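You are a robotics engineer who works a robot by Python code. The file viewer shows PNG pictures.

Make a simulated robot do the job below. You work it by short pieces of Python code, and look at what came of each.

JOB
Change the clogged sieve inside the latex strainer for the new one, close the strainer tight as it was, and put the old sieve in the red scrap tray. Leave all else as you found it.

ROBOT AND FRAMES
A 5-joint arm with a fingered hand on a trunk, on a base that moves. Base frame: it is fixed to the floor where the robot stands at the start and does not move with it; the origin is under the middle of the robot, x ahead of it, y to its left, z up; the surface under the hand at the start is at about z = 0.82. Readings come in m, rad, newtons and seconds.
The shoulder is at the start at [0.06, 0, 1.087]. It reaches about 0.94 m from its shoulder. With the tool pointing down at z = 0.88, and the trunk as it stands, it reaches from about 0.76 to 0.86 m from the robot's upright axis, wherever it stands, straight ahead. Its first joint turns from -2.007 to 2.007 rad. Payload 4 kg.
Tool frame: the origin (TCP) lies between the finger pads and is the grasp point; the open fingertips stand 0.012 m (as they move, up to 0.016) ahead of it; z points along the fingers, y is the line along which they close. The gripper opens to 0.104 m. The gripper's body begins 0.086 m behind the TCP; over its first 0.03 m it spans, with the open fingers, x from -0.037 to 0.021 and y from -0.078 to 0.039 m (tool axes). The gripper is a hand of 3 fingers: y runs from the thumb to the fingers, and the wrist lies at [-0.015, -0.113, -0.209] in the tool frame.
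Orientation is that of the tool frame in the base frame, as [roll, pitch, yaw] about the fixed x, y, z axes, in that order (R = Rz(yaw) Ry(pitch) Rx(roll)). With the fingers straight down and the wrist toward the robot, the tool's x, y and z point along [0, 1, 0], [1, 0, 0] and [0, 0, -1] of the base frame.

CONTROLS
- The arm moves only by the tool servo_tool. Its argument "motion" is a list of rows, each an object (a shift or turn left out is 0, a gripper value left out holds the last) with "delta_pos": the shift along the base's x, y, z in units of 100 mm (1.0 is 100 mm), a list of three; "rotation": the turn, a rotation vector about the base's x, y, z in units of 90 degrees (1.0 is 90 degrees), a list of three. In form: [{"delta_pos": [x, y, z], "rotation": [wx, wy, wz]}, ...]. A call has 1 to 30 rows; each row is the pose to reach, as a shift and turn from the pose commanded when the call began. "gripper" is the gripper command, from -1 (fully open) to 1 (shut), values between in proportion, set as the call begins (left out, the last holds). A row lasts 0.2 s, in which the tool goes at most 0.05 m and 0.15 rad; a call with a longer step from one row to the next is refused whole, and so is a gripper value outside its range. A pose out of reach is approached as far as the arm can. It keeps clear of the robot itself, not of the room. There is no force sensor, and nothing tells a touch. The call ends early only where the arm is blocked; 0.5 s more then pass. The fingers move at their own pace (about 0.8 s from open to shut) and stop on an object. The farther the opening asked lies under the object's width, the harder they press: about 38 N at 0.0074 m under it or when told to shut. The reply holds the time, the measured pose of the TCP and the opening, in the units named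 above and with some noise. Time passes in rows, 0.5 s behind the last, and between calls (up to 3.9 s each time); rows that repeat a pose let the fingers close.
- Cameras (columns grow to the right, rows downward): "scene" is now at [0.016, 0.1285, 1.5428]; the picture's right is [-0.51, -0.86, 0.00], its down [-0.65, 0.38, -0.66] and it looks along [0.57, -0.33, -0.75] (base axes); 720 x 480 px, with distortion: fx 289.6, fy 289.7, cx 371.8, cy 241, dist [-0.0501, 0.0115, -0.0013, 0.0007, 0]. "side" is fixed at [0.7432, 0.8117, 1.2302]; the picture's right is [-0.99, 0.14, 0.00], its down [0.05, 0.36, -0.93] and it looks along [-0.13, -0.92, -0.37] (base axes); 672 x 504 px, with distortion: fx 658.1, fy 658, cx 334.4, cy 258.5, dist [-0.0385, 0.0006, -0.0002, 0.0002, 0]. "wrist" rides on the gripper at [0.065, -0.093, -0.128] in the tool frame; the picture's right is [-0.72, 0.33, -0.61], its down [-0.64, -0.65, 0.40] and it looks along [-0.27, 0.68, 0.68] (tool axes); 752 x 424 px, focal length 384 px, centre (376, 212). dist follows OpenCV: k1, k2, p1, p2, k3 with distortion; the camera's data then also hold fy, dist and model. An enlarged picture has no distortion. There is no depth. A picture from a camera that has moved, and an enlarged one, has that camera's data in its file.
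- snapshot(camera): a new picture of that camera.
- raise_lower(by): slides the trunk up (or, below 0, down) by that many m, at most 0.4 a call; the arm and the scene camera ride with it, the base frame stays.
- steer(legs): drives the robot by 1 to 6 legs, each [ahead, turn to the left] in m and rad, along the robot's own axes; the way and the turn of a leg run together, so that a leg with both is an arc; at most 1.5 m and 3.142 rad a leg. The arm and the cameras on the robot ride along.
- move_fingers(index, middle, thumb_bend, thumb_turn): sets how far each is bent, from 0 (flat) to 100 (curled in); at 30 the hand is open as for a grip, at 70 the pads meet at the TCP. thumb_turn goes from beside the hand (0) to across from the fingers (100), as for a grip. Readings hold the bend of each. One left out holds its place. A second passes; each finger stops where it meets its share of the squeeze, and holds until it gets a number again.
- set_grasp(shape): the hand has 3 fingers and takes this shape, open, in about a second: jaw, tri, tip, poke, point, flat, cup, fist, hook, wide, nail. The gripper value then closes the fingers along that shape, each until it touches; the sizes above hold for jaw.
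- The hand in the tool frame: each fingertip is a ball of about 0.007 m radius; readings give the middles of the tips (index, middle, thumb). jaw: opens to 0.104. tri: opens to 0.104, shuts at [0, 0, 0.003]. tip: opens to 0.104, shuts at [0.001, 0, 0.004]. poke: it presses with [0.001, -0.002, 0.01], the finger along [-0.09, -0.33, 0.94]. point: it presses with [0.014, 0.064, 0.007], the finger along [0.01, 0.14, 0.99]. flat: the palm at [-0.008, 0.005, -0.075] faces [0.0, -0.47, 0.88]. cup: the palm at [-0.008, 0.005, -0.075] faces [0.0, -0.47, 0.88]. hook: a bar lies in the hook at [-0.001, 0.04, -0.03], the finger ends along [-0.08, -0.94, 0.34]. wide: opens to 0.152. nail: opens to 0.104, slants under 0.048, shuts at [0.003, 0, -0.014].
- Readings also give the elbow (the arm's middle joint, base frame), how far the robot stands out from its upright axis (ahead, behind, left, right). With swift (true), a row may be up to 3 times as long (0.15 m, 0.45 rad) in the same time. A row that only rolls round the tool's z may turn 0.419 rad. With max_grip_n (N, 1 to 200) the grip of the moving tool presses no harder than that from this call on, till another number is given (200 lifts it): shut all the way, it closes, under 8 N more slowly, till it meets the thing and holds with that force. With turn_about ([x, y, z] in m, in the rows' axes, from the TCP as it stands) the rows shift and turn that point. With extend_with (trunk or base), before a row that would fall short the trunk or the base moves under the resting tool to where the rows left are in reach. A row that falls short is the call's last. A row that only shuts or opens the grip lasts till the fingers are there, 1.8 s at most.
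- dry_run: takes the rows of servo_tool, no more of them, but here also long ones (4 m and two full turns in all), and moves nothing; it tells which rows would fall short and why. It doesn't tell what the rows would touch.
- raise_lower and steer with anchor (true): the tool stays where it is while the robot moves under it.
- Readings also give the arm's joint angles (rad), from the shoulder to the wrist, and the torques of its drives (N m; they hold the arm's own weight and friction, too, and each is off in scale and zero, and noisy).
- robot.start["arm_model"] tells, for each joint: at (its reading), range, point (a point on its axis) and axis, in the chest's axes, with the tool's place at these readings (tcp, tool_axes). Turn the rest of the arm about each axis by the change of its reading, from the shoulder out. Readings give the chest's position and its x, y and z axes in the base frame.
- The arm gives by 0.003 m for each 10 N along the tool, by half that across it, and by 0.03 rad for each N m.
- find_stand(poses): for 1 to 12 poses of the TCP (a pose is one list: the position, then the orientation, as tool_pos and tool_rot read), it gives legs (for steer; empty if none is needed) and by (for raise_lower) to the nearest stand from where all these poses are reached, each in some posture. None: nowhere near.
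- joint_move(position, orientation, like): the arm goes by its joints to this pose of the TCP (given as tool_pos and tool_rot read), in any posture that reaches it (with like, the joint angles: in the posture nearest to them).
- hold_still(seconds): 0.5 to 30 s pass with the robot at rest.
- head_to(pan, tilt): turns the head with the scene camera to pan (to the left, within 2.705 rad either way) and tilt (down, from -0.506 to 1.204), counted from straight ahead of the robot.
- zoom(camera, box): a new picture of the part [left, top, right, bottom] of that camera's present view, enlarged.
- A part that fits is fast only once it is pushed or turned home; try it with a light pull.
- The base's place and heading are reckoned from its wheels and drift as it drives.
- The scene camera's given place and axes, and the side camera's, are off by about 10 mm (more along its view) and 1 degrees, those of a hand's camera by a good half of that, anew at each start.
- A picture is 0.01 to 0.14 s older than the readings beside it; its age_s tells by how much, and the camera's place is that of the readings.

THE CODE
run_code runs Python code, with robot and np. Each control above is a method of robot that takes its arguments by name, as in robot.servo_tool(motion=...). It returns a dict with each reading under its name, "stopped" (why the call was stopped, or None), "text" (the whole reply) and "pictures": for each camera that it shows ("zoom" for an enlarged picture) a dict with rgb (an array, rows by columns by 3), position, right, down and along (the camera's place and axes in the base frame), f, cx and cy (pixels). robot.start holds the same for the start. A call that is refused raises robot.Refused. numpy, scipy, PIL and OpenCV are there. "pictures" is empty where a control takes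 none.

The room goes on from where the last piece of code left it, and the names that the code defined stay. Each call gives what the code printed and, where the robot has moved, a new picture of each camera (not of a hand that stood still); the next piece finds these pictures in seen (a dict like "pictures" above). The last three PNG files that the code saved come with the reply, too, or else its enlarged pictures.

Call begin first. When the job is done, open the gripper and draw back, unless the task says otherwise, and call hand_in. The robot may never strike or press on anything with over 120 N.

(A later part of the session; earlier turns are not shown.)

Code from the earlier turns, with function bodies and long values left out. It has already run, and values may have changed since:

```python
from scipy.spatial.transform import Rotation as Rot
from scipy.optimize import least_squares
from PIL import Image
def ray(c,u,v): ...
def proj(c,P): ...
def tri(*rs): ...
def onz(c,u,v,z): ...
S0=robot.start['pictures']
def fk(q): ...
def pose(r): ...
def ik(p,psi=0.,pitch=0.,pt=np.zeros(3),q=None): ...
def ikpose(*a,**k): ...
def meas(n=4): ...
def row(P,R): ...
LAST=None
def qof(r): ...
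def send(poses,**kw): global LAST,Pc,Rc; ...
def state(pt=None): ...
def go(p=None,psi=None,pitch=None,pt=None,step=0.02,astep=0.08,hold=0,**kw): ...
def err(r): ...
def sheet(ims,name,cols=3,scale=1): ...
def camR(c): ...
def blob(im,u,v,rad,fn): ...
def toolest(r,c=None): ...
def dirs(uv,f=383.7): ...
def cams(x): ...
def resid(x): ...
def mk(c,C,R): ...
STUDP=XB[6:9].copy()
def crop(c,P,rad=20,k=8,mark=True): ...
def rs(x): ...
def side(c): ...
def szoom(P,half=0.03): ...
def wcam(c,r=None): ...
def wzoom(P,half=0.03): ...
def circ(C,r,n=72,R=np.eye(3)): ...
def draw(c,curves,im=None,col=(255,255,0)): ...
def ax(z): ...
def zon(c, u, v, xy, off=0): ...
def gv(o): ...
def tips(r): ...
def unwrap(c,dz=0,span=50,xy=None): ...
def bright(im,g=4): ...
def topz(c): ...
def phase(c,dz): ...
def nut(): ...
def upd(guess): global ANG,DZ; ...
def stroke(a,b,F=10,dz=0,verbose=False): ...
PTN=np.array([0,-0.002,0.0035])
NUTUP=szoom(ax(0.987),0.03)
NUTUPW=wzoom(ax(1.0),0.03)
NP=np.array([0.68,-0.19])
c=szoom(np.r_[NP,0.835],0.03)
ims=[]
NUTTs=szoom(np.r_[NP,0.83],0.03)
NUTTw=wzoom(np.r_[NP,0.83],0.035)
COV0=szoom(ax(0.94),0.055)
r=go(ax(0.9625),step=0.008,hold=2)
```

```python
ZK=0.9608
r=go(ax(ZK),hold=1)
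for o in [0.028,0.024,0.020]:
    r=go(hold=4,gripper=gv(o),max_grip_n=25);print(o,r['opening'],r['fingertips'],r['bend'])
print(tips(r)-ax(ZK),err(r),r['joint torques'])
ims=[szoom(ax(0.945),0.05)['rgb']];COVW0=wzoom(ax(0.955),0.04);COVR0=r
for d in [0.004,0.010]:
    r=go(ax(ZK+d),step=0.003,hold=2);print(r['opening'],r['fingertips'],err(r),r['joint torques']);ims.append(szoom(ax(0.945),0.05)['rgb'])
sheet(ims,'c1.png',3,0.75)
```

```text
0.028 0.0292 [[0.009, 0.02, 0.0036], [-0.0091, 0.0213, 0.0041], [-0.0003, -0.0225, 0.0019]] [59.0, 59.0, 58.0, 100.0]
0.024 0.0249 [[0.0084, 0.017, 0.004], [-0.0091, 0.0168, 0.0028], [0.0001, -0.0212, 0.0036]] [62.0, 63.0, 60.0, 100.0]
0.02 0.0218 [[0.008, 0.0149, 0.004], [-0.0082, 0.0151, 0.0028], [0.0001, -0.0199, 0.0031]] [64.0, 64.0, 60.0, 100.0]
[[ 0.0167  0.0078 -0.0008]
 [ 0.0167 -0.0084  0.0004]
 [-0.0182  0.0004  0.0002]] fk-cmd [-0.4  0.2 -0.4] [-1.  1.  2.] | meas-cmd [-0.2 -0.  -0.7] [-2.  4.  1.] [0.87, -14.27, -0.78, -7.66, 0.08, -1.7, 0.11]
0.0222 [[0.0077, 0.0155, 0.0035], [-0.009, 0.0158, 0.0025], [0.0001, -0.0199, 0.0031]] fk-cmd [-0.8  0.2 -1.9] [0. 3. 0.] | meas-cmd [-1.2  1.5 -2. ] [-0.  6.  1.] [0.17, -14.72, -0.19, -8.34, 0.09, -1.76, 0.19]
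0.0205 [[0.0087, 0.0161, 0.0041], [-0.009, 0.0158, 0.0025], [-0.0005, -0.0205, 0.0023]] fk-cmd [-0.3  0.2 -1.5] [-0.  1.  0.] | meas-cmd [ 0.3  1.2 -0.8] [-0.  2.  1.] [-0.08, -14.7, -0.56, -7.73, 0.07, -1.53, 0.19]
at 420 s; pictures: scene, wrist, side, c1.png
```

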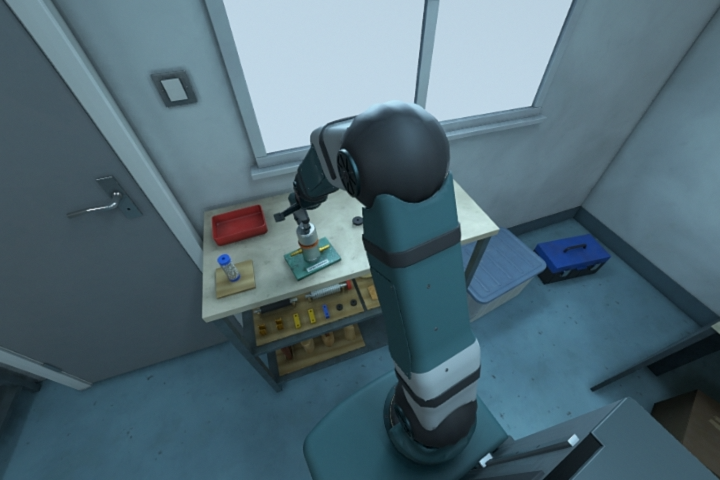

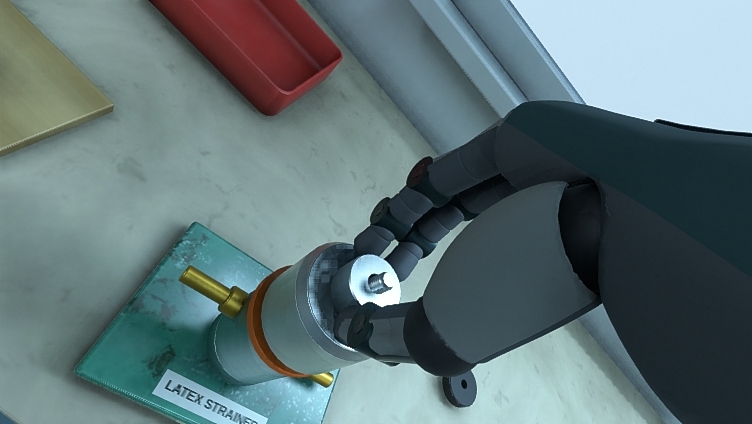

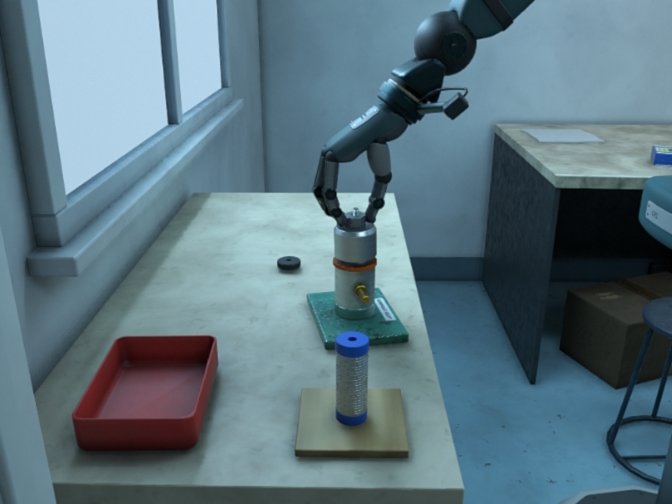

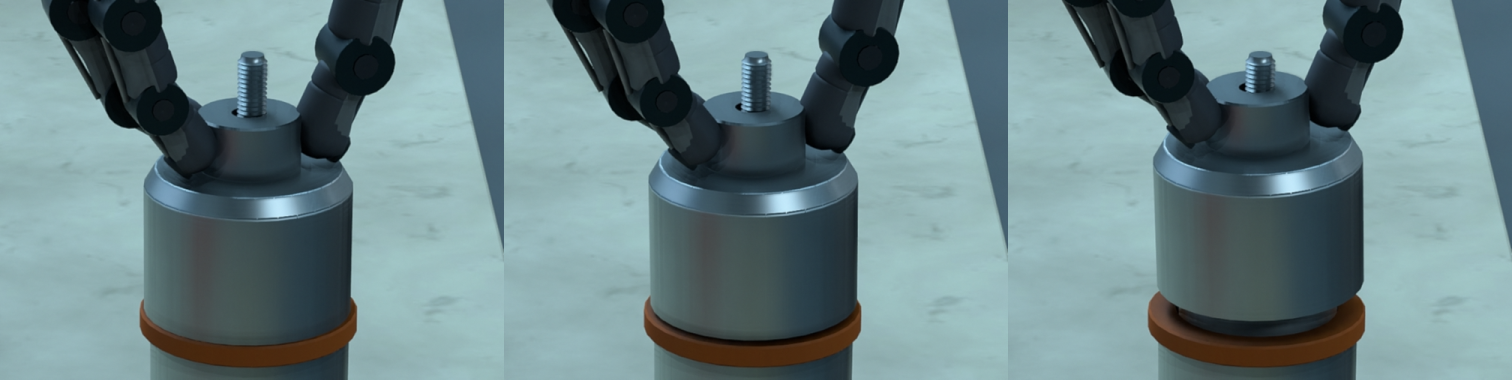

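```python
ims=[]
for d in [0.014,0.025,0.045]:
    r=go(ax(ZK+d)+[-0.0012,0,0],step=0.003,hold=2);print(r['opening'],r['fingertips'],err(r),r['joint torques']);ims.append(szoom(ax(0.955),0.065)['rgb'])
sheet(ims,'c1.png',3,0.75)
```

```text
0.0206 [[0.0087, 0.0161, 0.0041], [-0.0094, 0.0167, 0.0041], [0.0001, -0.0202, 0.0029]] fk-cmd [-0.3  1.3 -1.6] [-0.  0.  2.] | meas-cmd [ 0.1  0.8 -1.4] [-0.  2.  3.] [0.55, -14.07, -0.31, -7.28, 0.05, -1.09, 0.13]
0.0205 [[0.0078, 0.0169, 0.004], [-0.0083, 0.0166, 0.0036], [0.0001, -0.0202, 0.0029]] fk-cmd [ 0.3  0.2 -1.6] [-0. -1.  0.] | meas-cmd [ 1.1  0.1 -2.8] [-0.  2.  3.] [0.45, -13.53, -0.52, -7.09, 0.09, -1.04, 0.12]
0.017 [[0.0085, 0.0127, 0.0029], [-0.0089, 0.0166, 0.0046], [0.0002, -0.0152, 0.0029]] fk-cmd [-0.4 -1.5  0.7] [-2. -1. -0.] | meas-cmd [-0.1 -1.8  0.1] [-2.  2.  1.] [-0.13, -11.61, -0.28, -5.7, 0.13, -0.33, 0.1]
at 426 s; pictures: scene, wrist, side, c1.png
```

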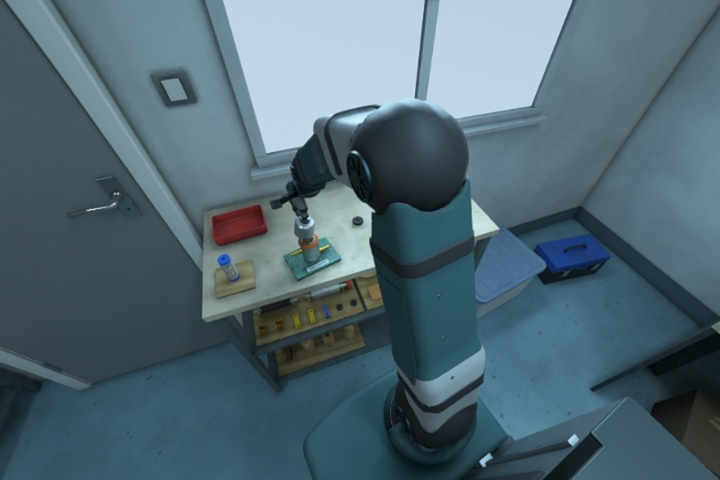

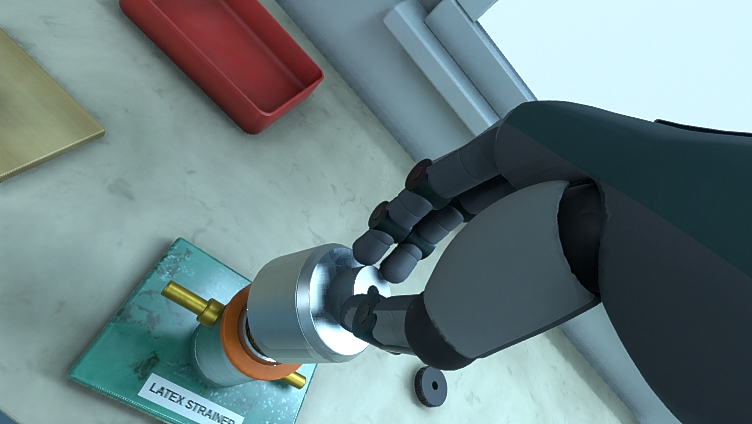

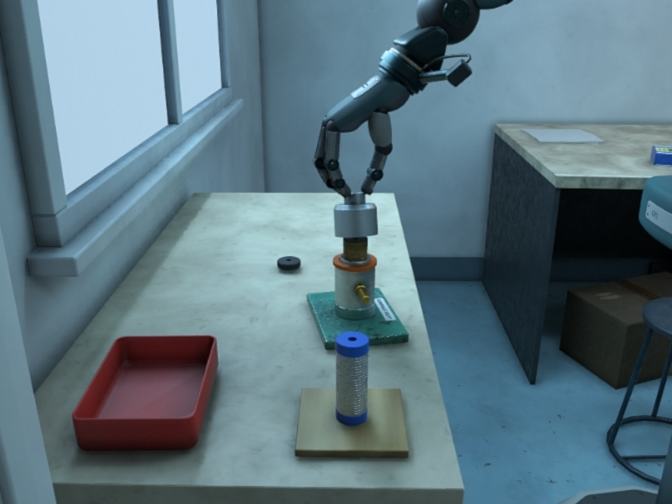

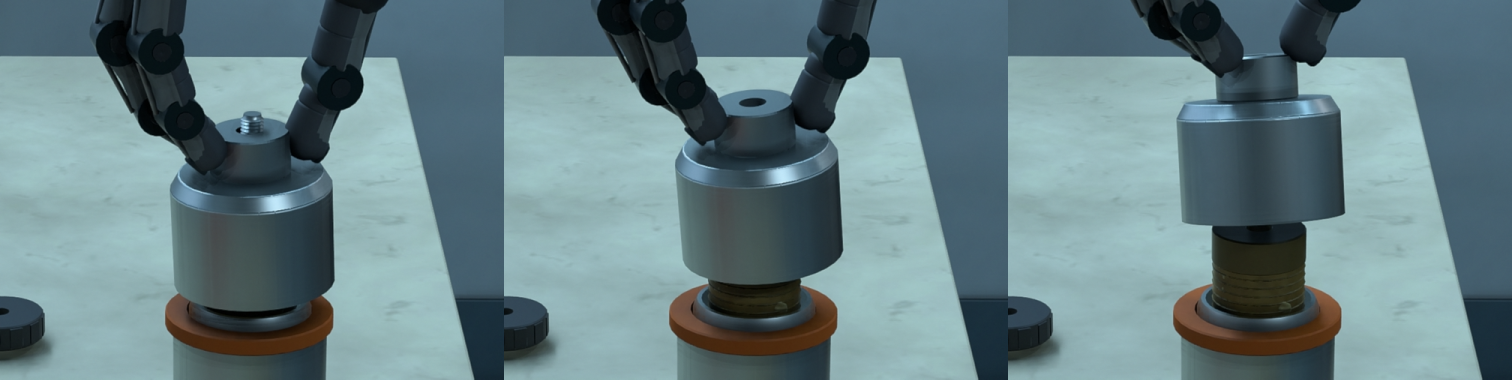

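```python
print(LAST['text'],tips(LAST)-ax(0))
cs=szoom(ax(0.965),0.05);cw=wzoom(ax(0.975),0.055)
u,v=proj(S0['scene'],ax(0.965))[0]
cz=robot.zoom(camera='scene',box=[int(u-36),int(v-24),int(u+36),int(v+24)])['pictures']['zoom']
Image.fromarray(draw(cs,[circ(STUDP,0.003)])).save('s1.png');Image.fromarray(draw(cw,[circ(STUDP,0.003)])).save('s2.png');Image.fromarray(cz['rgb']).save('s3.png')
```

```text
time: 425.6
tool_pos: [0.604, 0.0043, 1.0094]
tool_rot: [-3.14, 0.002, 1.555]
opening: 0.017
shape: tri
bend: [66.0, 63.0, 63.0, 100.0]
fingertips: [[0.0085, 0.0127, 0.0029], [-0.0089, 0.0166, 0.0046], [0.0002, -0.0152, 0.0029]]
joint angles: [0.019, 0.267, 0.0, 1.957, 0.0, 0.271, -0.003]
joint torques: [-0.13, -11.61, -0.28, -5.7, 0.13, -0.33, 0.1]
elbow: [0.1865, -0.0003, 1.4054]
joints allow a turn about the tool's z of: [0.0, 0.0]
trunk travel left (down, up): [-0.6, 0.39]
robot x, y, heading: [-0.0013, 0.0028, -0.005]
stands out: [0.658, 0.286, 0.326, 0.326]
chest position: [-0.0008, 0.0008, 1.0879]
chest axes: [[1.0, -0.0001, 0.0001], [0.0001, 1.0, 0.0], [-0.0001, 0.0, 1.0]]
head pan, tilt: [-0.529, 0.852] [[ 0.0134  0.0066  1.007 ]
 [ 0.017  -0.0109  1.0054]
 [-0.0146 -0.0012  1.0071]]
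at 426 s; pictures: s1.png, s2.png, s3.png
```

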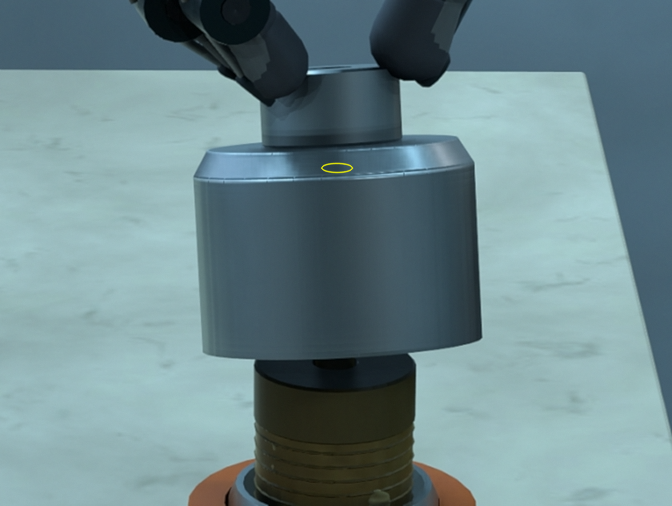

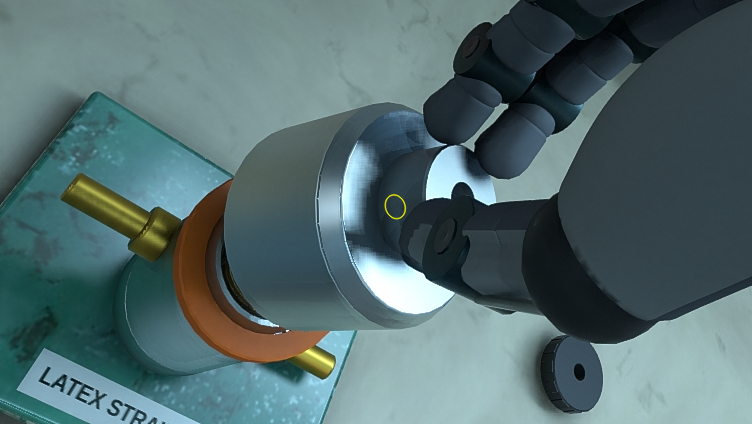

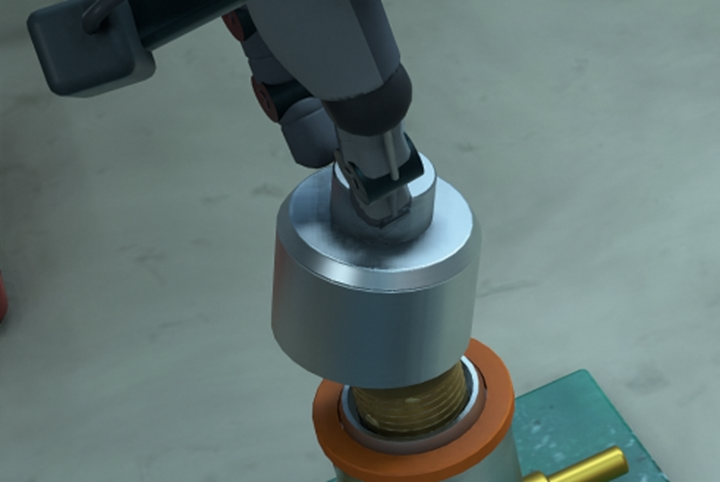

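```python
from scipy.ndimage import map_coordinates, gaussian_filter
def tiltR(t): return Rot.from_rotvec([t[0],t[1],0]).as_matrix()
def cdist(c,C,R,rad,h,uv):
    P=proj(c,circ(C+R[:,2]*h,rad,360,R));uv=np.atleast_2d(uv).astype(float);out=[]
    for p in uv:
        d=np.linalg.norm(P-p,axis=1);i=min(d.argmin(),359);t=P[i+1]-P[i];t/=np.linalg.norm(t);w=p-P[i];out.append(t[0]*w[1]-t[1]*w[0])
    return np.array(out)
def fitc(obs,C0,t0=(0,0),fixt=False):
    def f(x):
        R=tiltR(x[3:]);return np.concatenate([cdist(c,x[:3],R,rad,h,uv)*np.linalg.norm(x[:3]-c['position'])/c['f']*1e3 for c,rad,h,uv in obs]+[(x[3:]-t0)*(1e3 if fixt else 0.01)])
    s=least_squares(f,np.r_[C0,t0],x_scale=[1e-3]*3+[.02]*2,diff_step=None,loss='soft_l1',f_scale=0.3);return s.x[:3],tiltR(s.x[3:]),s.fun
COVM=[(0.028,0),(0.028,0.0352),(0.025,0.040),(0.014,0.040),(0.013,0.0558),(0.0047,0.0558)]
def model(M,C,R=np.eye(3)): return [circ(np.array(C)+R[:,2]*h,r,72,R) for r,h in M]
C,R,f=fitc([(cs,.028,0,[(205,353),(270,359),(340,358),(420,351),(479,340)]),(cs,.028,.0352,[(195,179),(260,182),(330,178),(400,172),(472,165)]),(cw,.028,0,[(224,225),(232,178),(240,280)]),(cw,.028,.0352,[(317,210),(322,165),(345,118),(325,260),(360,312)])],ax(0.945)+[0,0.005,0],(0.2,0))
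print(C,R[:,2],f);print('stud tip in cover frame',R.T@(STUDP-C));print('tips in cover frame',(tips(LAST)-C)@R)
sheet([draw(cs,model(COVM,C,R)),draw(cw,model(COVM,C,R))],'s1.png',2)
```

```text
[0.6042 0.013  0.9479] [ 0.0062 -0.2551  0.9669] [-0.6439 -0.248  -0.1175 -0.3025  0.1634  0.2644  0.7     0.3875  0.0373  0.4878 -0.0373  0.1466 -0.9833 -0.2523 -0.2294  0.3854  0.1231  0.08    0.0006
  0.0001]
stud tip in cover frame [-0.0011  0.0022  0.0354]
tips in cover frame [[ 0.0121  0.0148  0.0574]
 [ 0.0157 -0.0025  0.0602]
 [-0.0159  0.0072  0.0592]]
at 426 s; pictures: s1.png
```

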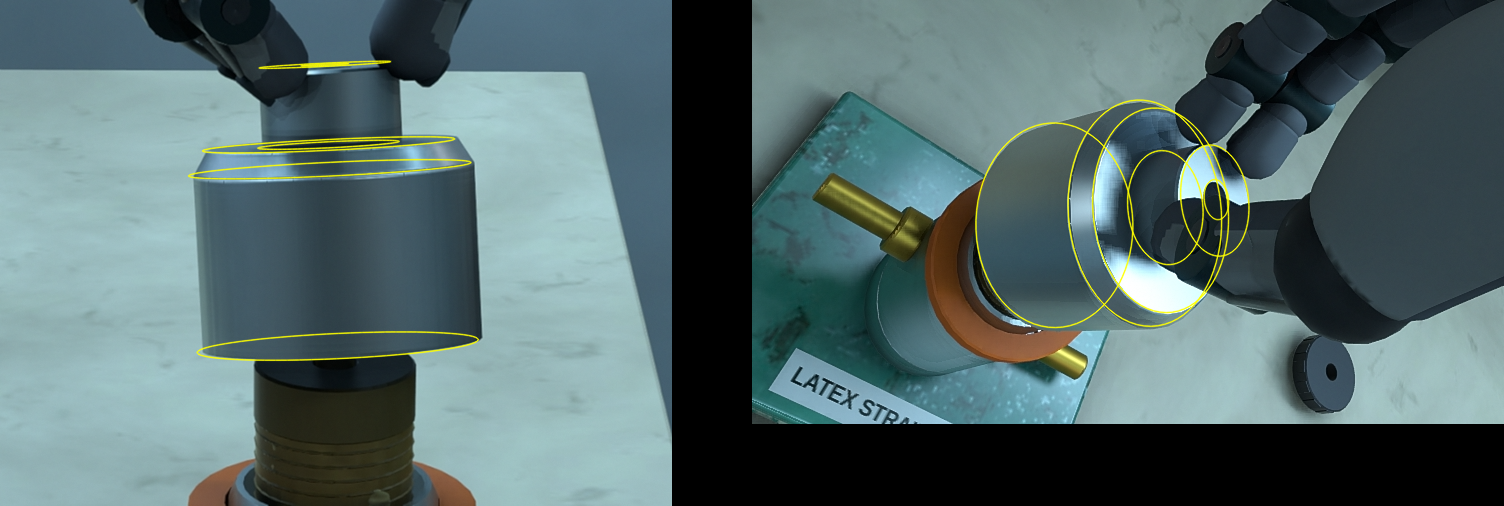

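```python
ims=[]
r=go(hold=3,max_grip_n=3);print(r['opening'],r['fingertips'],r['joint torques']);ims.append(szoom(ax(0.955),0.065)['rgb'])
for o in [0.024,0.029,0.036]:
    r=go(hold=3,gripper=gv(o));print(r['opening'],r['fingertips'],r['joint torques']);ims.append(szoom(ax(0.955),0.065)['rgb'])
sheet(ims,'c1.png',4,0.7)
```

```text
0.0177 [[0.0097, 0.0152, 0.004], [-0.0089, 0.0156, 0.0038], [-0.0001, -0.0173, 0.0031]] [0.07, -11.7, -0.04, -5.77, 0.09, -0.42, 0.12]
0.0243 [[0.0091, 0.019, 0.0044], [-0.008, 0.019, 0.0042], [-0.0001, -0.0195, 0.0031]] [-0.02, -12.95, -0.55, -6.77, 0.12, -0.78, 0.11]
0.0279 [[0.0092, 0.0211, 0.0041], [-0.0077, 0.0221, 0.0044], [-0.0007, -0.0223, 0.0032]] [0.22, -12.72, -0.57, -6.58, 0.13, -0.79, 0.12]
0.0347 [[0.0089, 0.0251, 0.0035], [-0.0082, 0.0255, 0.0045], [-0.001, -0.026, 0.003]] [0.12, -12.48, -0.58, -6.4, 0.12, -0.73, 0.14]
at 430 s; pictures: scene, wrist, side, c1.png
```

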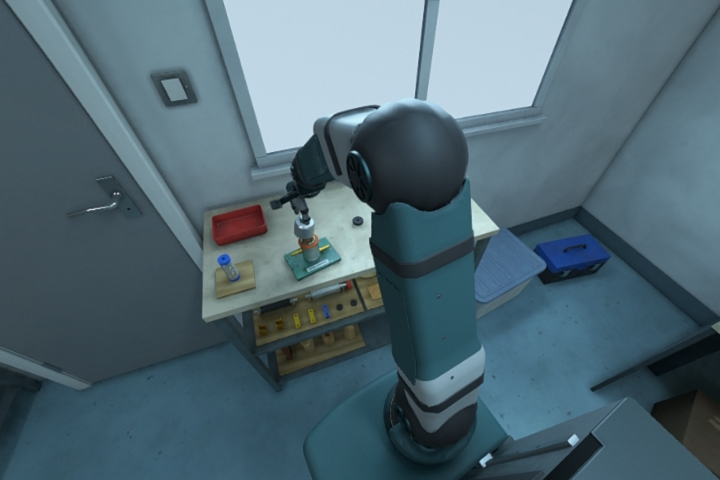

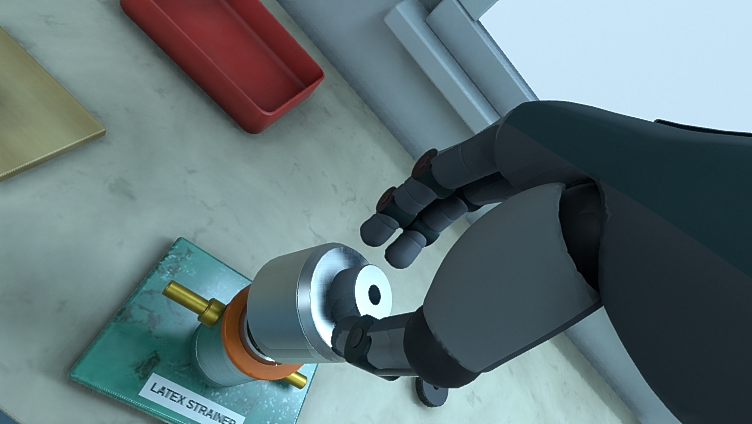

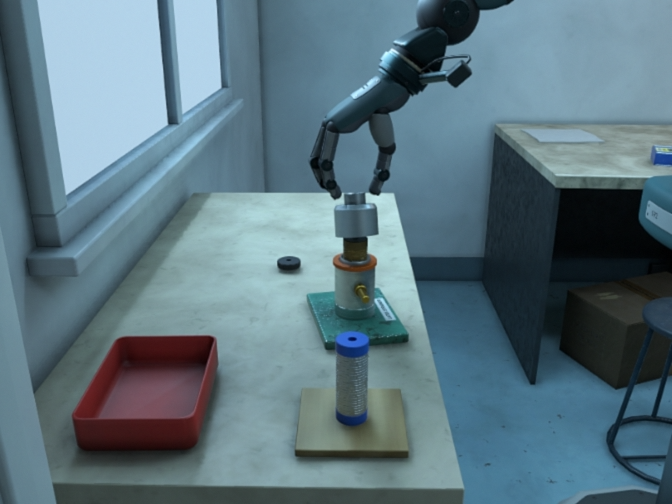

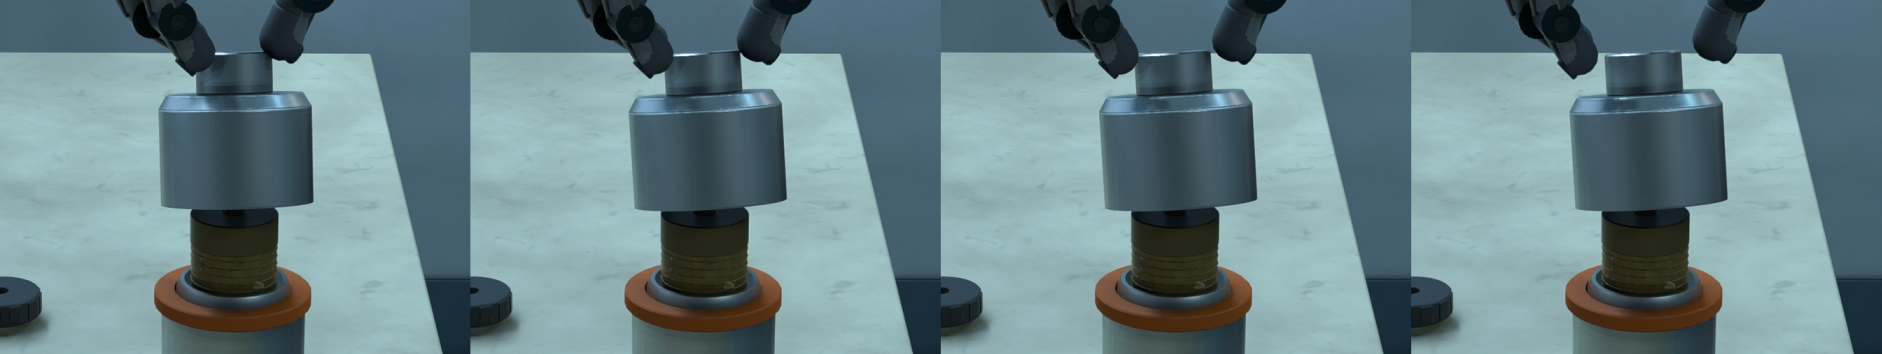

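```python
def feat_pts(c,C,R,F):
    # returns object-frame points and tangents of the features as seen from camera c
    o=R.T@(np.array(c['position'])-C);b=np.arctan2(o[1],o[0]);d=np.hypot(o[0],o[1]);P=[];T=[]
    for f in F:
        if f[0]=='arc':
            _,r,h,a0,a1=f;a=b+np.radians(np.linspace(a0,a1,max(6,int(abs(a1-a0)/6))))
            P.append(np.c_[r*np.cos(a),r*np.sin(a),np.full(len(a),h)]);T.append(np.c_[-np.sin(a),np.cos(a),0*a])
        else:
            _,r,h0,h1,sg=f
            for s_ in sg:
                a=b+s_*np.arccos(r/d);h=np.linspace(h0,h1,14)
                P.append(np.c_[np.full(14,r*np.cos(a)),np.full(14,r*np.sin(a)),h]);T.append(np.tile([0,0,1.],(14,1)))
    return np.vstack(P),np.vstack(T)
def autofit(views,C,R=np.eye(3),ranges=(2.0,1.2,0.7,0.4),fixt=False,fixz=False,verbose=True):
    C=np.array(C,float);R=R.copy()
    G=[gaussian_filter(np.sqrt(c['rgb'].astype(float)+4),(1,1,0)) for c,F in views]
    for rg in ranges:
        data=[]
        for (c,F),g in zip(views,G):
            P,T=feat_pts(c,C,R,F);W=C+P@R.T;uv=proj(c,W);t=proj(c,W+T@R.T*1e-4)-uv;t/=np.linalg.norm(t,axis=1)[:,None];n=np.c_[-t[:,1],t[:,0]]
            k=c['f']/((C-c['position'])@c['along'])*1e-3
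            s=np.arange(-rg*k-1,rg*k+1.01,0.25);Q=uv[:,None,:]+s[None,:,None]*n[:,None,:]-.5
            val=np.stack([map_coordinates(g[...,j],[Q[...,1],Q[...,0]],order=1,mode='nearest') for j in range(3)],-1)
            gr=np.linalg.norm(val[:,4:]-val[:,:-4],axis=2);ss=s[2:-2];i=(gr*np.exp(-0.5*(ss/(1.5*rg*k))**2)).argmax(1);m=gr[np.arange(len(i)),i]
            ok=(m>0.12)&(uv[:,0]>3)&(uv[:,1]>3)&(uv[:,0]<g.shape[1]-3)&(uv[:,1]<g.shape[0]-3)
            data.append((c,P[ok],(uv+ss[i][:,None]*n)[ok],n[ok],k))
        def f(x):
            R2=tiltR(x[3:]*0.02)@R;return np.concatenate([((proj(c,C+x[:3]*1e-3+P@R2.T)-e)*n).sum(1)/k for c,P,e,n,k in data]+[x[3:]*(1e3 if fixt else 0.01),x[:2]*0.01,[x[2]*(1e3 if fixz else 0.01)]])
        s=least_squares(f,np.zeros(5),loss='cauchy',f_scale=max(0.12,rg/5));C=C+s.x[:3]*1e-3;R=tiltR(s.x[3:]*0.02)@R
    if verbose: print('fit',C,'axis',R[:,2],'n',len(s.fun),'inl %.2f'%np.mean(abs(s.fun)<0.25))
    return C,R
COVF=[('arc',.028,0,-75,75),('arc',.028,.0352,-75,75),('sil',.028,.003,.033,(-1,1)),('sil',.014,.044,.053,(-1,1))]
COVFW=[('arc',.028,0,-75,75),('arc',.028,.0352,-75,75),('sil',.028,.003,.033,(-1,1)),('arc',.0047,.0558,0,355),('arc',.013,.0558,-60,180)]
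r=go(ax(1.025),step=0.01,hold=2,gripper=gv(0.08))
cs=szoom(ax(0.97),0.045);cw=wzoom(ax(0.975),0.05)
C,R=autofit([(cs,COVF),(cw,COVFW)],C,R)
print('stud tip in cover frame',R.T@(STUDP-C))
sheet([draw(cs,model(COVM,C,R)),draw(cw,model(COVM,C,R))],'s1.png',2)
def align(P,axis,pt):
    def f(x): return (ikpose(P,x[0],x[1],pt)[1][:,2]+axis)[:2]
    return np.degrees(least_squares(f,[0,0],diff_step=1e-3,x_scale=0.1,jac='2-point').x) if False else np.degrees(least_squares(f,[0.01,0.01],diff_step=1e-3).x)
print(align(C+R[:,2]*0.025,R[:,2],PTN))
```

```text
fit [0.6028 0.0131 0.9481] axis [ 0.019  -0.2497  0.9681] n 288 inl 0.76
stud tip in cover frame [-0.0002  0.0019  0.0353]
[-19.3917  -6.5045]
at 431 s; pictures: scene, wrist, side, s1.png
```

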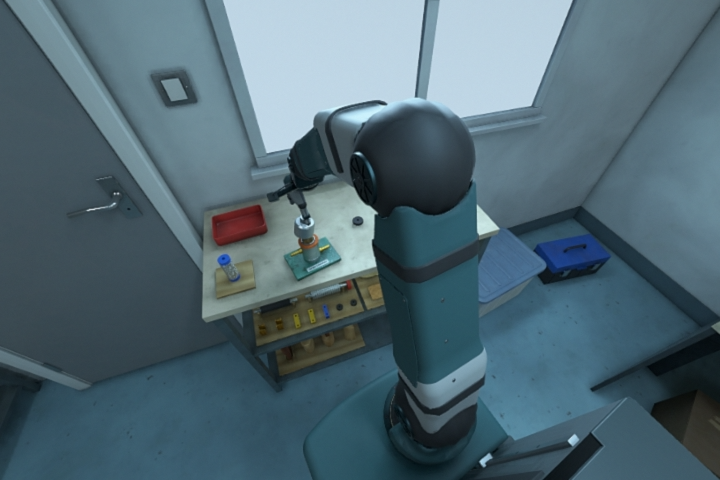

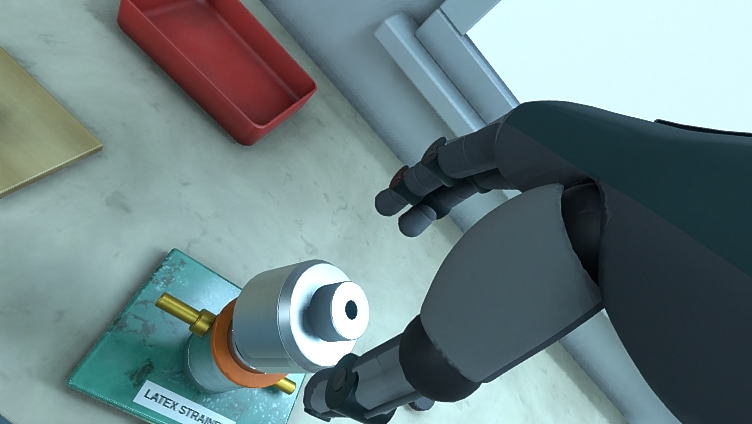

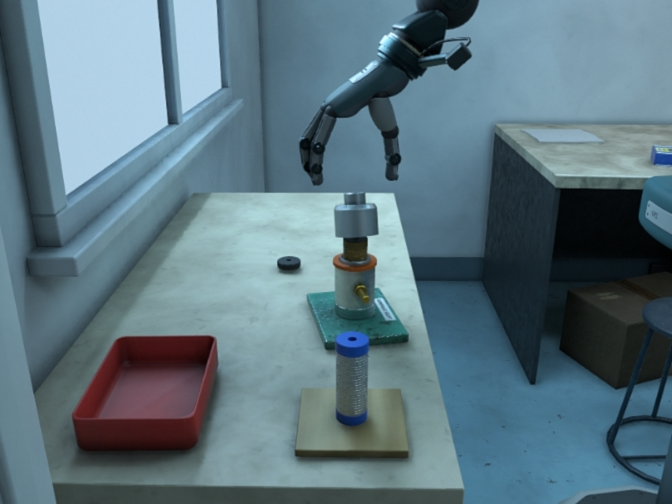

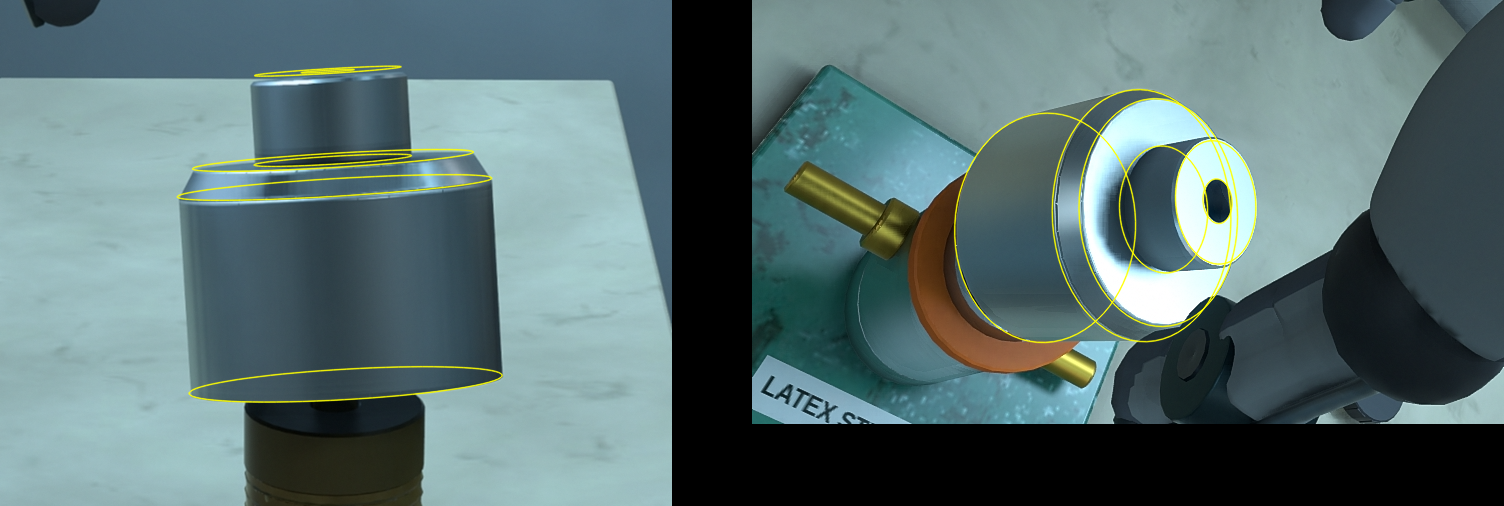

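```python
COVM=[(0.028,0),(0.028,0.035),(0.025,0.040),(0.014,0.040),(0.013,0.055),(0.0047,0.055)]
COVFW=[('arc',.028,0,-75,75),('arc',.028,.035,-75,75),('sil',.028,.003,.033,(-1,1)),('arc',.0047,.055,0,355),('arc',.013,.055,-60,180)]
PTC=np.array([-0.0005,-0.001,0.0035]);HG=0.022
r=go(C+R[:,2]*0.075,psi=-19.4,pitch=-6.5,pt=PTC,hold=1)
r=go(C+R[:,2]*HG,step=0.008,hold=2)
r=go(hold=4,gripper=gv(0.062),max_grip_n=25);T=(tips(r)-C)@R;print(err(r),T,np.linalg.norm(T[:,:2],axis=1))
cs=szoom(ax(0.97),0.045);cw=wzoom(ax(0.975),0.05)
sheet([cs['rgb'],cw['rgb']],'s1.png',2)
```

```text
fk-cmd [ 0.1 -0.2 -0.4] [ 3. -4. -5.] | meas-cmd [-0.5 -0.3 -0.6] [ 5. -3. -7.] [[ 0.0395 -0.0063  0.0222]
 [ 0.0328 -0.022   0.0216]
 [-0.0348  0.0147  0.0218]] [0.04   0.0395 0.0378]
at 437 s; pictures: scene, wrist, side, s1.png
```

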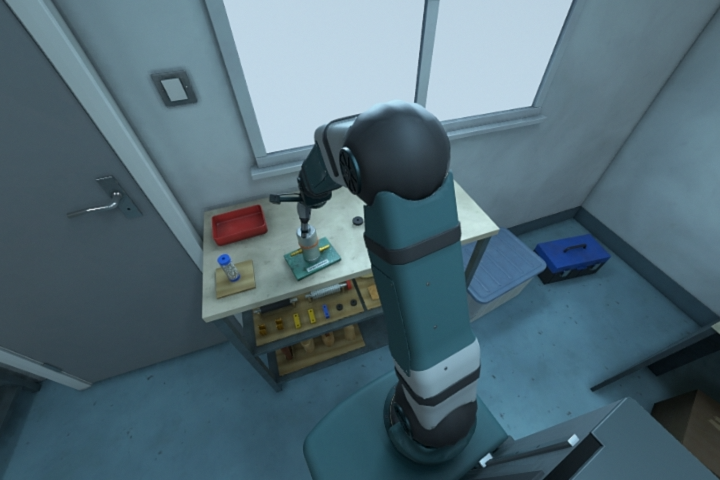

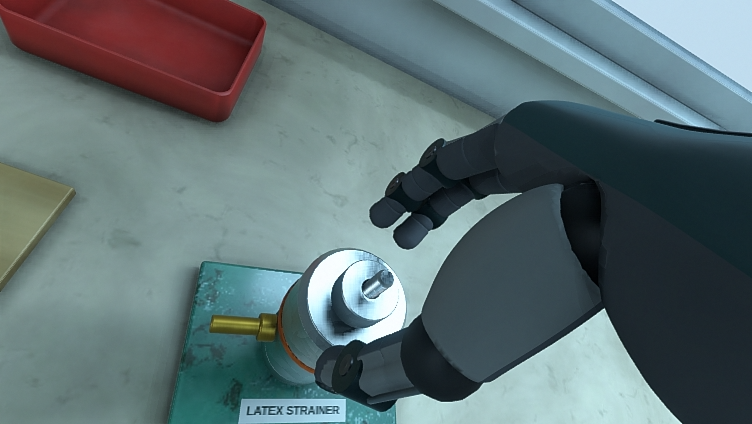

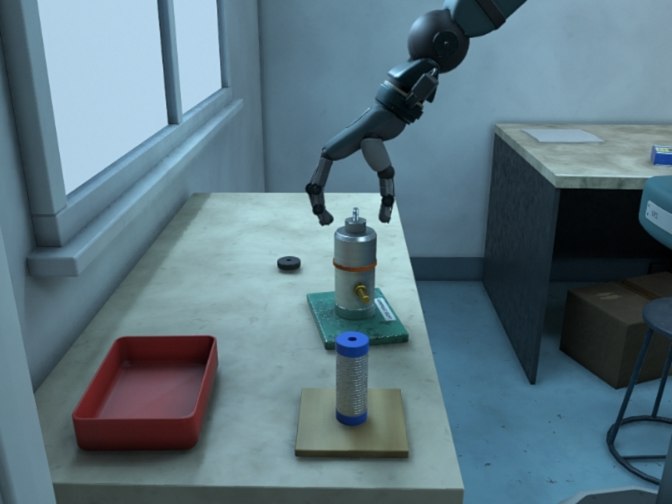

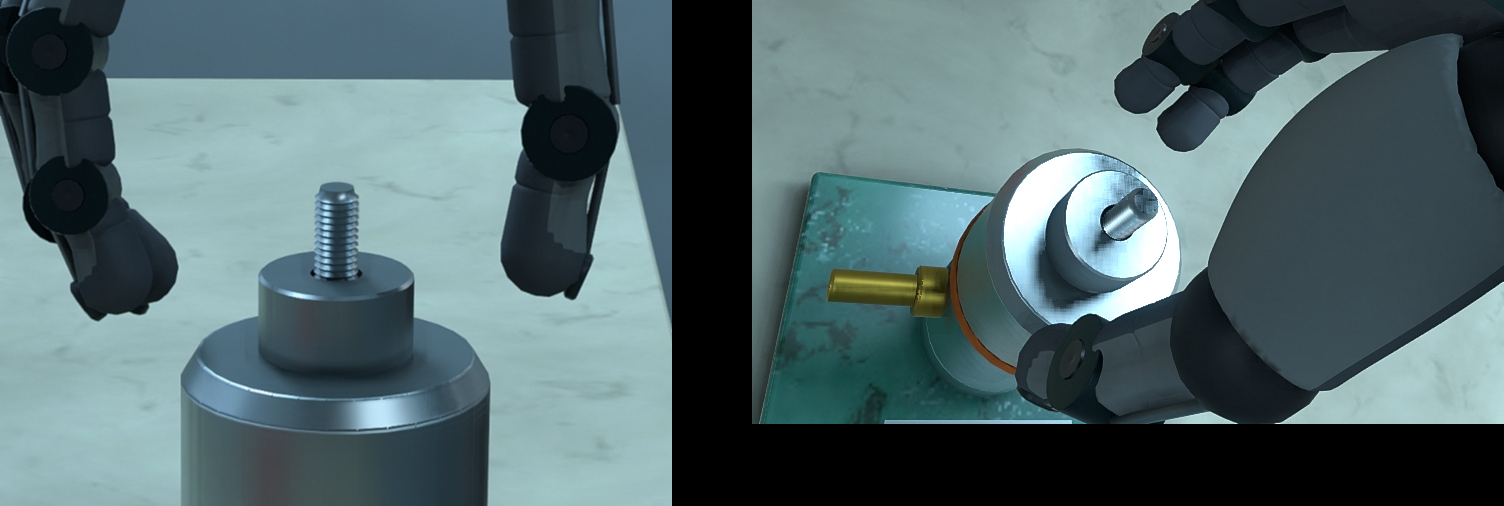

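```python
r=go(ax(0.97),psi=0,pitch=0,hold=1,gripper=gv(0.076))
cs=szoom(ax(0.94),0.055);cw=wzoom(ax(0.94),0.05)
C,R=autofit([(cs,COVF),(cw,COVFW)],ax(0.9117));CSEAT=C.copy()
ims=[COV0['rgb'],cs['rgb']]
HG=0.025
r=go(ax(0.9117+HG),step=0.008,hold=2)
r=go(hold=6,gripper=1,max_grip_n=25);print(r['opening'],r['fingertips'],err(r),r['joint torques'])
def covfit(C,R,ranges=(3,2.0,1.2,0.7,0.4)):
    global cs,cw
    cs=szoom(C+[0,0,0.025],0.045);cw=wzoom(C+[0,0,0.028],0.05)
    C,R=autofit([(cs,COVF),(cw,COVFW)],C,R,ranges);Pt,Rt=toolest(LAST);print('   in tool',Rt.T@(C+R[:,2]*HG-Pt),Rt.T@R[:,2]);return C,R
C,R=covfit(C,R)
z=0
for d in [0.005,0.012]:
    r=go(ax(0.9117+HG+d),step=0.003,hold=4);print(r['opening'],r['fingertips'],err(r),r['joint torques']);C,R=covfit(C+[0,0,d-z],R);z=d
ims.append(draw(cs,model(COVM,C,R)))
sheet(ims,'c1.png',3,0.8)
```

```text
fit [0.6035 0.0066 0.9118] axis [-0.0011 -0.0027  1.    ] n 271 inl 0.77
0.042 [[0.0081, 0.0283, 0.0044], [-0.0083, 0.0288, 0.0033], [-0.0003, -0.0326, 0.0033]] fk-cmd [-1.2 -0.3 -1.8] [-1.  0.  1.] | meas-cmd [-1.1  0.7 -2.3] [-1. -1.  1.] [-0.2, -13.49, -0.29, -5.65, 0.09, -0.56, 0.17]
fit [0.6034 0.0067 0.9115] axis [-0.0072 -0.0028  1.    ] n 248 inl 0.74
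   in tool [-0.0002  0.0001  0.0019] [-0.0039 -0.0069 -1.    ]
0.0421 [[0.0081, 0.0283, 0.0044], [-0.0083, 0.0288, 0.0033], [0.0002, -0.0332, 0.0027]] fk-cmd [-0.7 -0.3 -1.2] [-1.  0.  1.] | meas-cmd [-0.5  0.7 -1.4] [-0.  1.  1.] [-0.25, -14.58, -0.46, -6.48, 0.18, -1.05, 0.15]
fit [0.6032 0.0076 0.9166] axis [ 0.004  -0.0217  0.9998] n 246 inl 0.80
   in tool [ 0.0002 -0.0004  0.0025] [-0.0223  0.0039 -0.9997]
0.0421 [[0.0081, 0.0283, 0.0044], [-0.0083, 0.0288, 0.0033], [0.0002, -0.0332, 0.0027]] fk-cmd [ 0.  -0.3 -2.3] [-1.  0.  1.] | meas-cmd [ 0.4  1.5 -2.4] [-0.  1.  1.] [-0.55, -14.5, -0.44, -6.75, 0.09, -1.02, 0.14]
fit [0.6038 0.0077 0.9233] axis [ 0.0022 -0.0164  0.9999] n 247 inl 0.76
   in tool [ 0.0001 -0.0006  0.0019] [-0.0169  0.0021 -0.9999]
at 446 s; pictures: scene, wrist, side, c1.png
```

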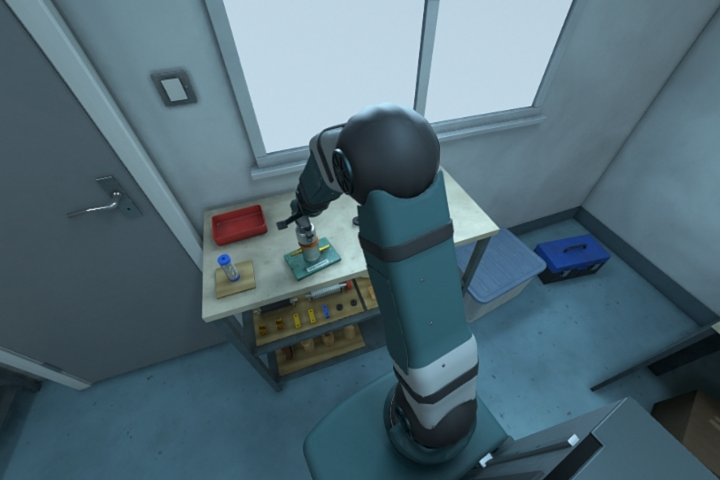

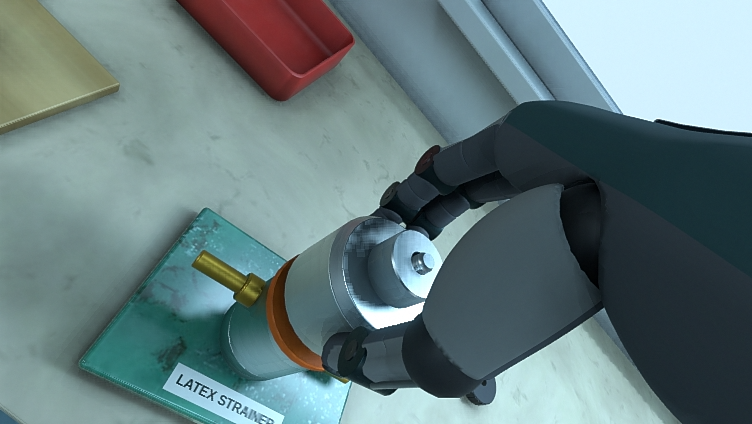

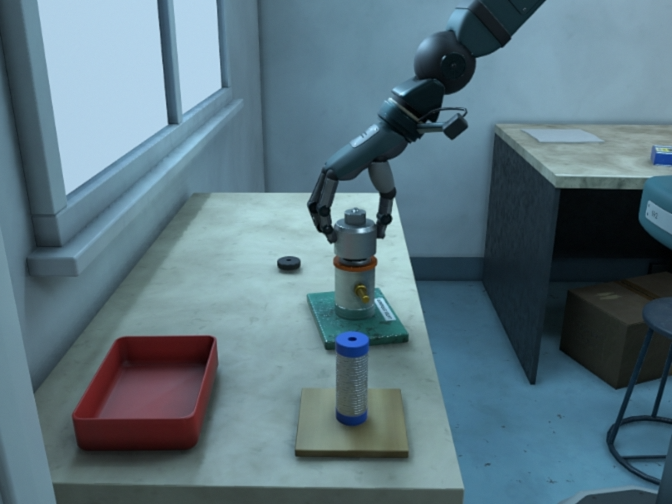

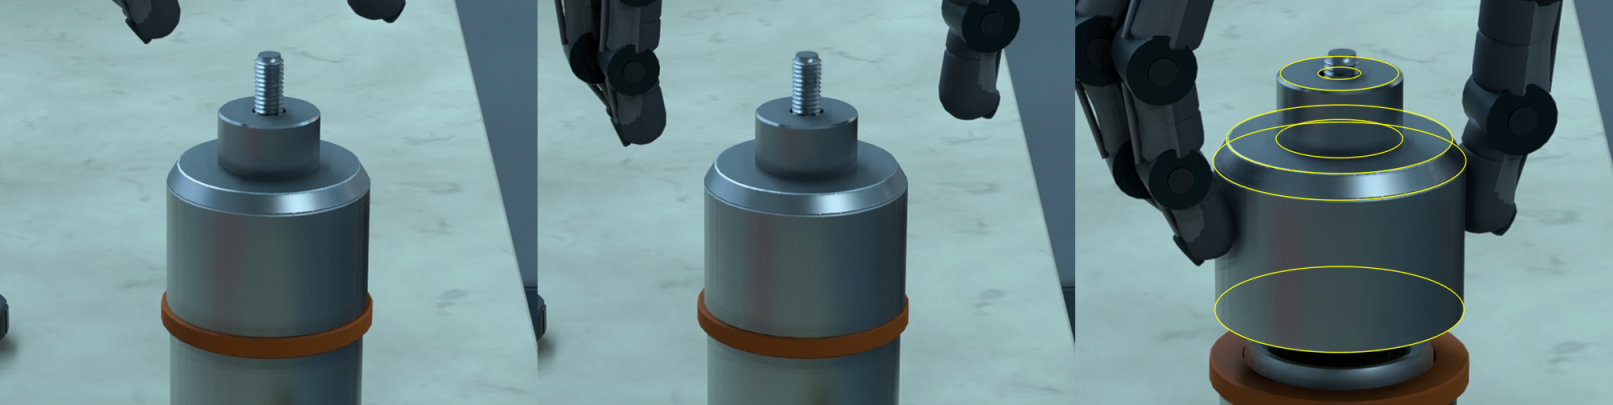

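```python
for d,h in [(0.025,2),(0.045,2),(0.045,15)]:
    r=go(ax(0.9117+HG+d),step=0.003,hold=h);print(r['opening'],r['fingertips'],err(r),r['joint torques']);C,R=covfit(C+[0,0,d-z],R);z=d
sheet([draw(cs,model(COVM,C,R)),draw(cw,model(COVM,C,R))],'s1.png',2)
```

```text
0.0421 [[0.0081, 0.0283, 0.0044], [-0.0083, 0.0288, 0.0033], [0.0002, -0.0332, 0.0027]] fk-cmd [-0.6 -0.3 -1.1] [-1.  1.  1.] | meas-cmd [ 0.2  0.9 -1.2] [-0.  1.  1.] [-0.46, -14.81, -0.51, -7.13, 0.09, -1.13, 0.19]
fit [0.6037 0.0082 0.9374] axis [ 0.0032 -0.0202  0.9998] n 249 inl 0.80
   in tool [ 0.0008 -0.0003  0.0019] [-0.0207  0.0026 -0.9998]
0.0421 [[0.0081, 0.0283, 0.0044], [-0.0083, 0.0288, 0.0033], [0.0002, -0.0332, 0.0027]] fk-cmd [-0.5  0.8 -0.5] [-0.  0.  2.] | meas-cmd [ 0.8  0.9 -1.4] [-0.  1.  1.] [0.34, -13.4, -0.11, -7.03, 0.06, -0.92, 0.12]
fit [0.6036 0.0083 0.9579] axis [ 0.0078 -0.004   1.    ] n 249 inl 0.63
   in tool [ 0.0007 -0.0006  0.0016] [-0.0038  0.0075 -1.    ]
0.0423 [[0.0081, 0.0283, 0.0044], [-0.0083, 0.0288, 0.0033], [0.0002, -0.0332, 0.0027]] fk-cmd [-0.7  0.8 -1.6] [0. 2. 2.] | meas-cmd [ 0.8  0.9 -1.5] [-0.  1.  1.] [-0.03, -13.84, -0.6, -7.19, 0.11, -0.93, 0.11]
fit [0.6036 0.0079 0.9579] axis [-0.0016  0.0118  0.9999] n 250 inl 0.78
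   in tool [ 0.0007 -0.0008  0.001 ] [ 0.0118 -0.0032 -0.9999]
at 453 s; pictures: scene, wrist, side, s1.png
```

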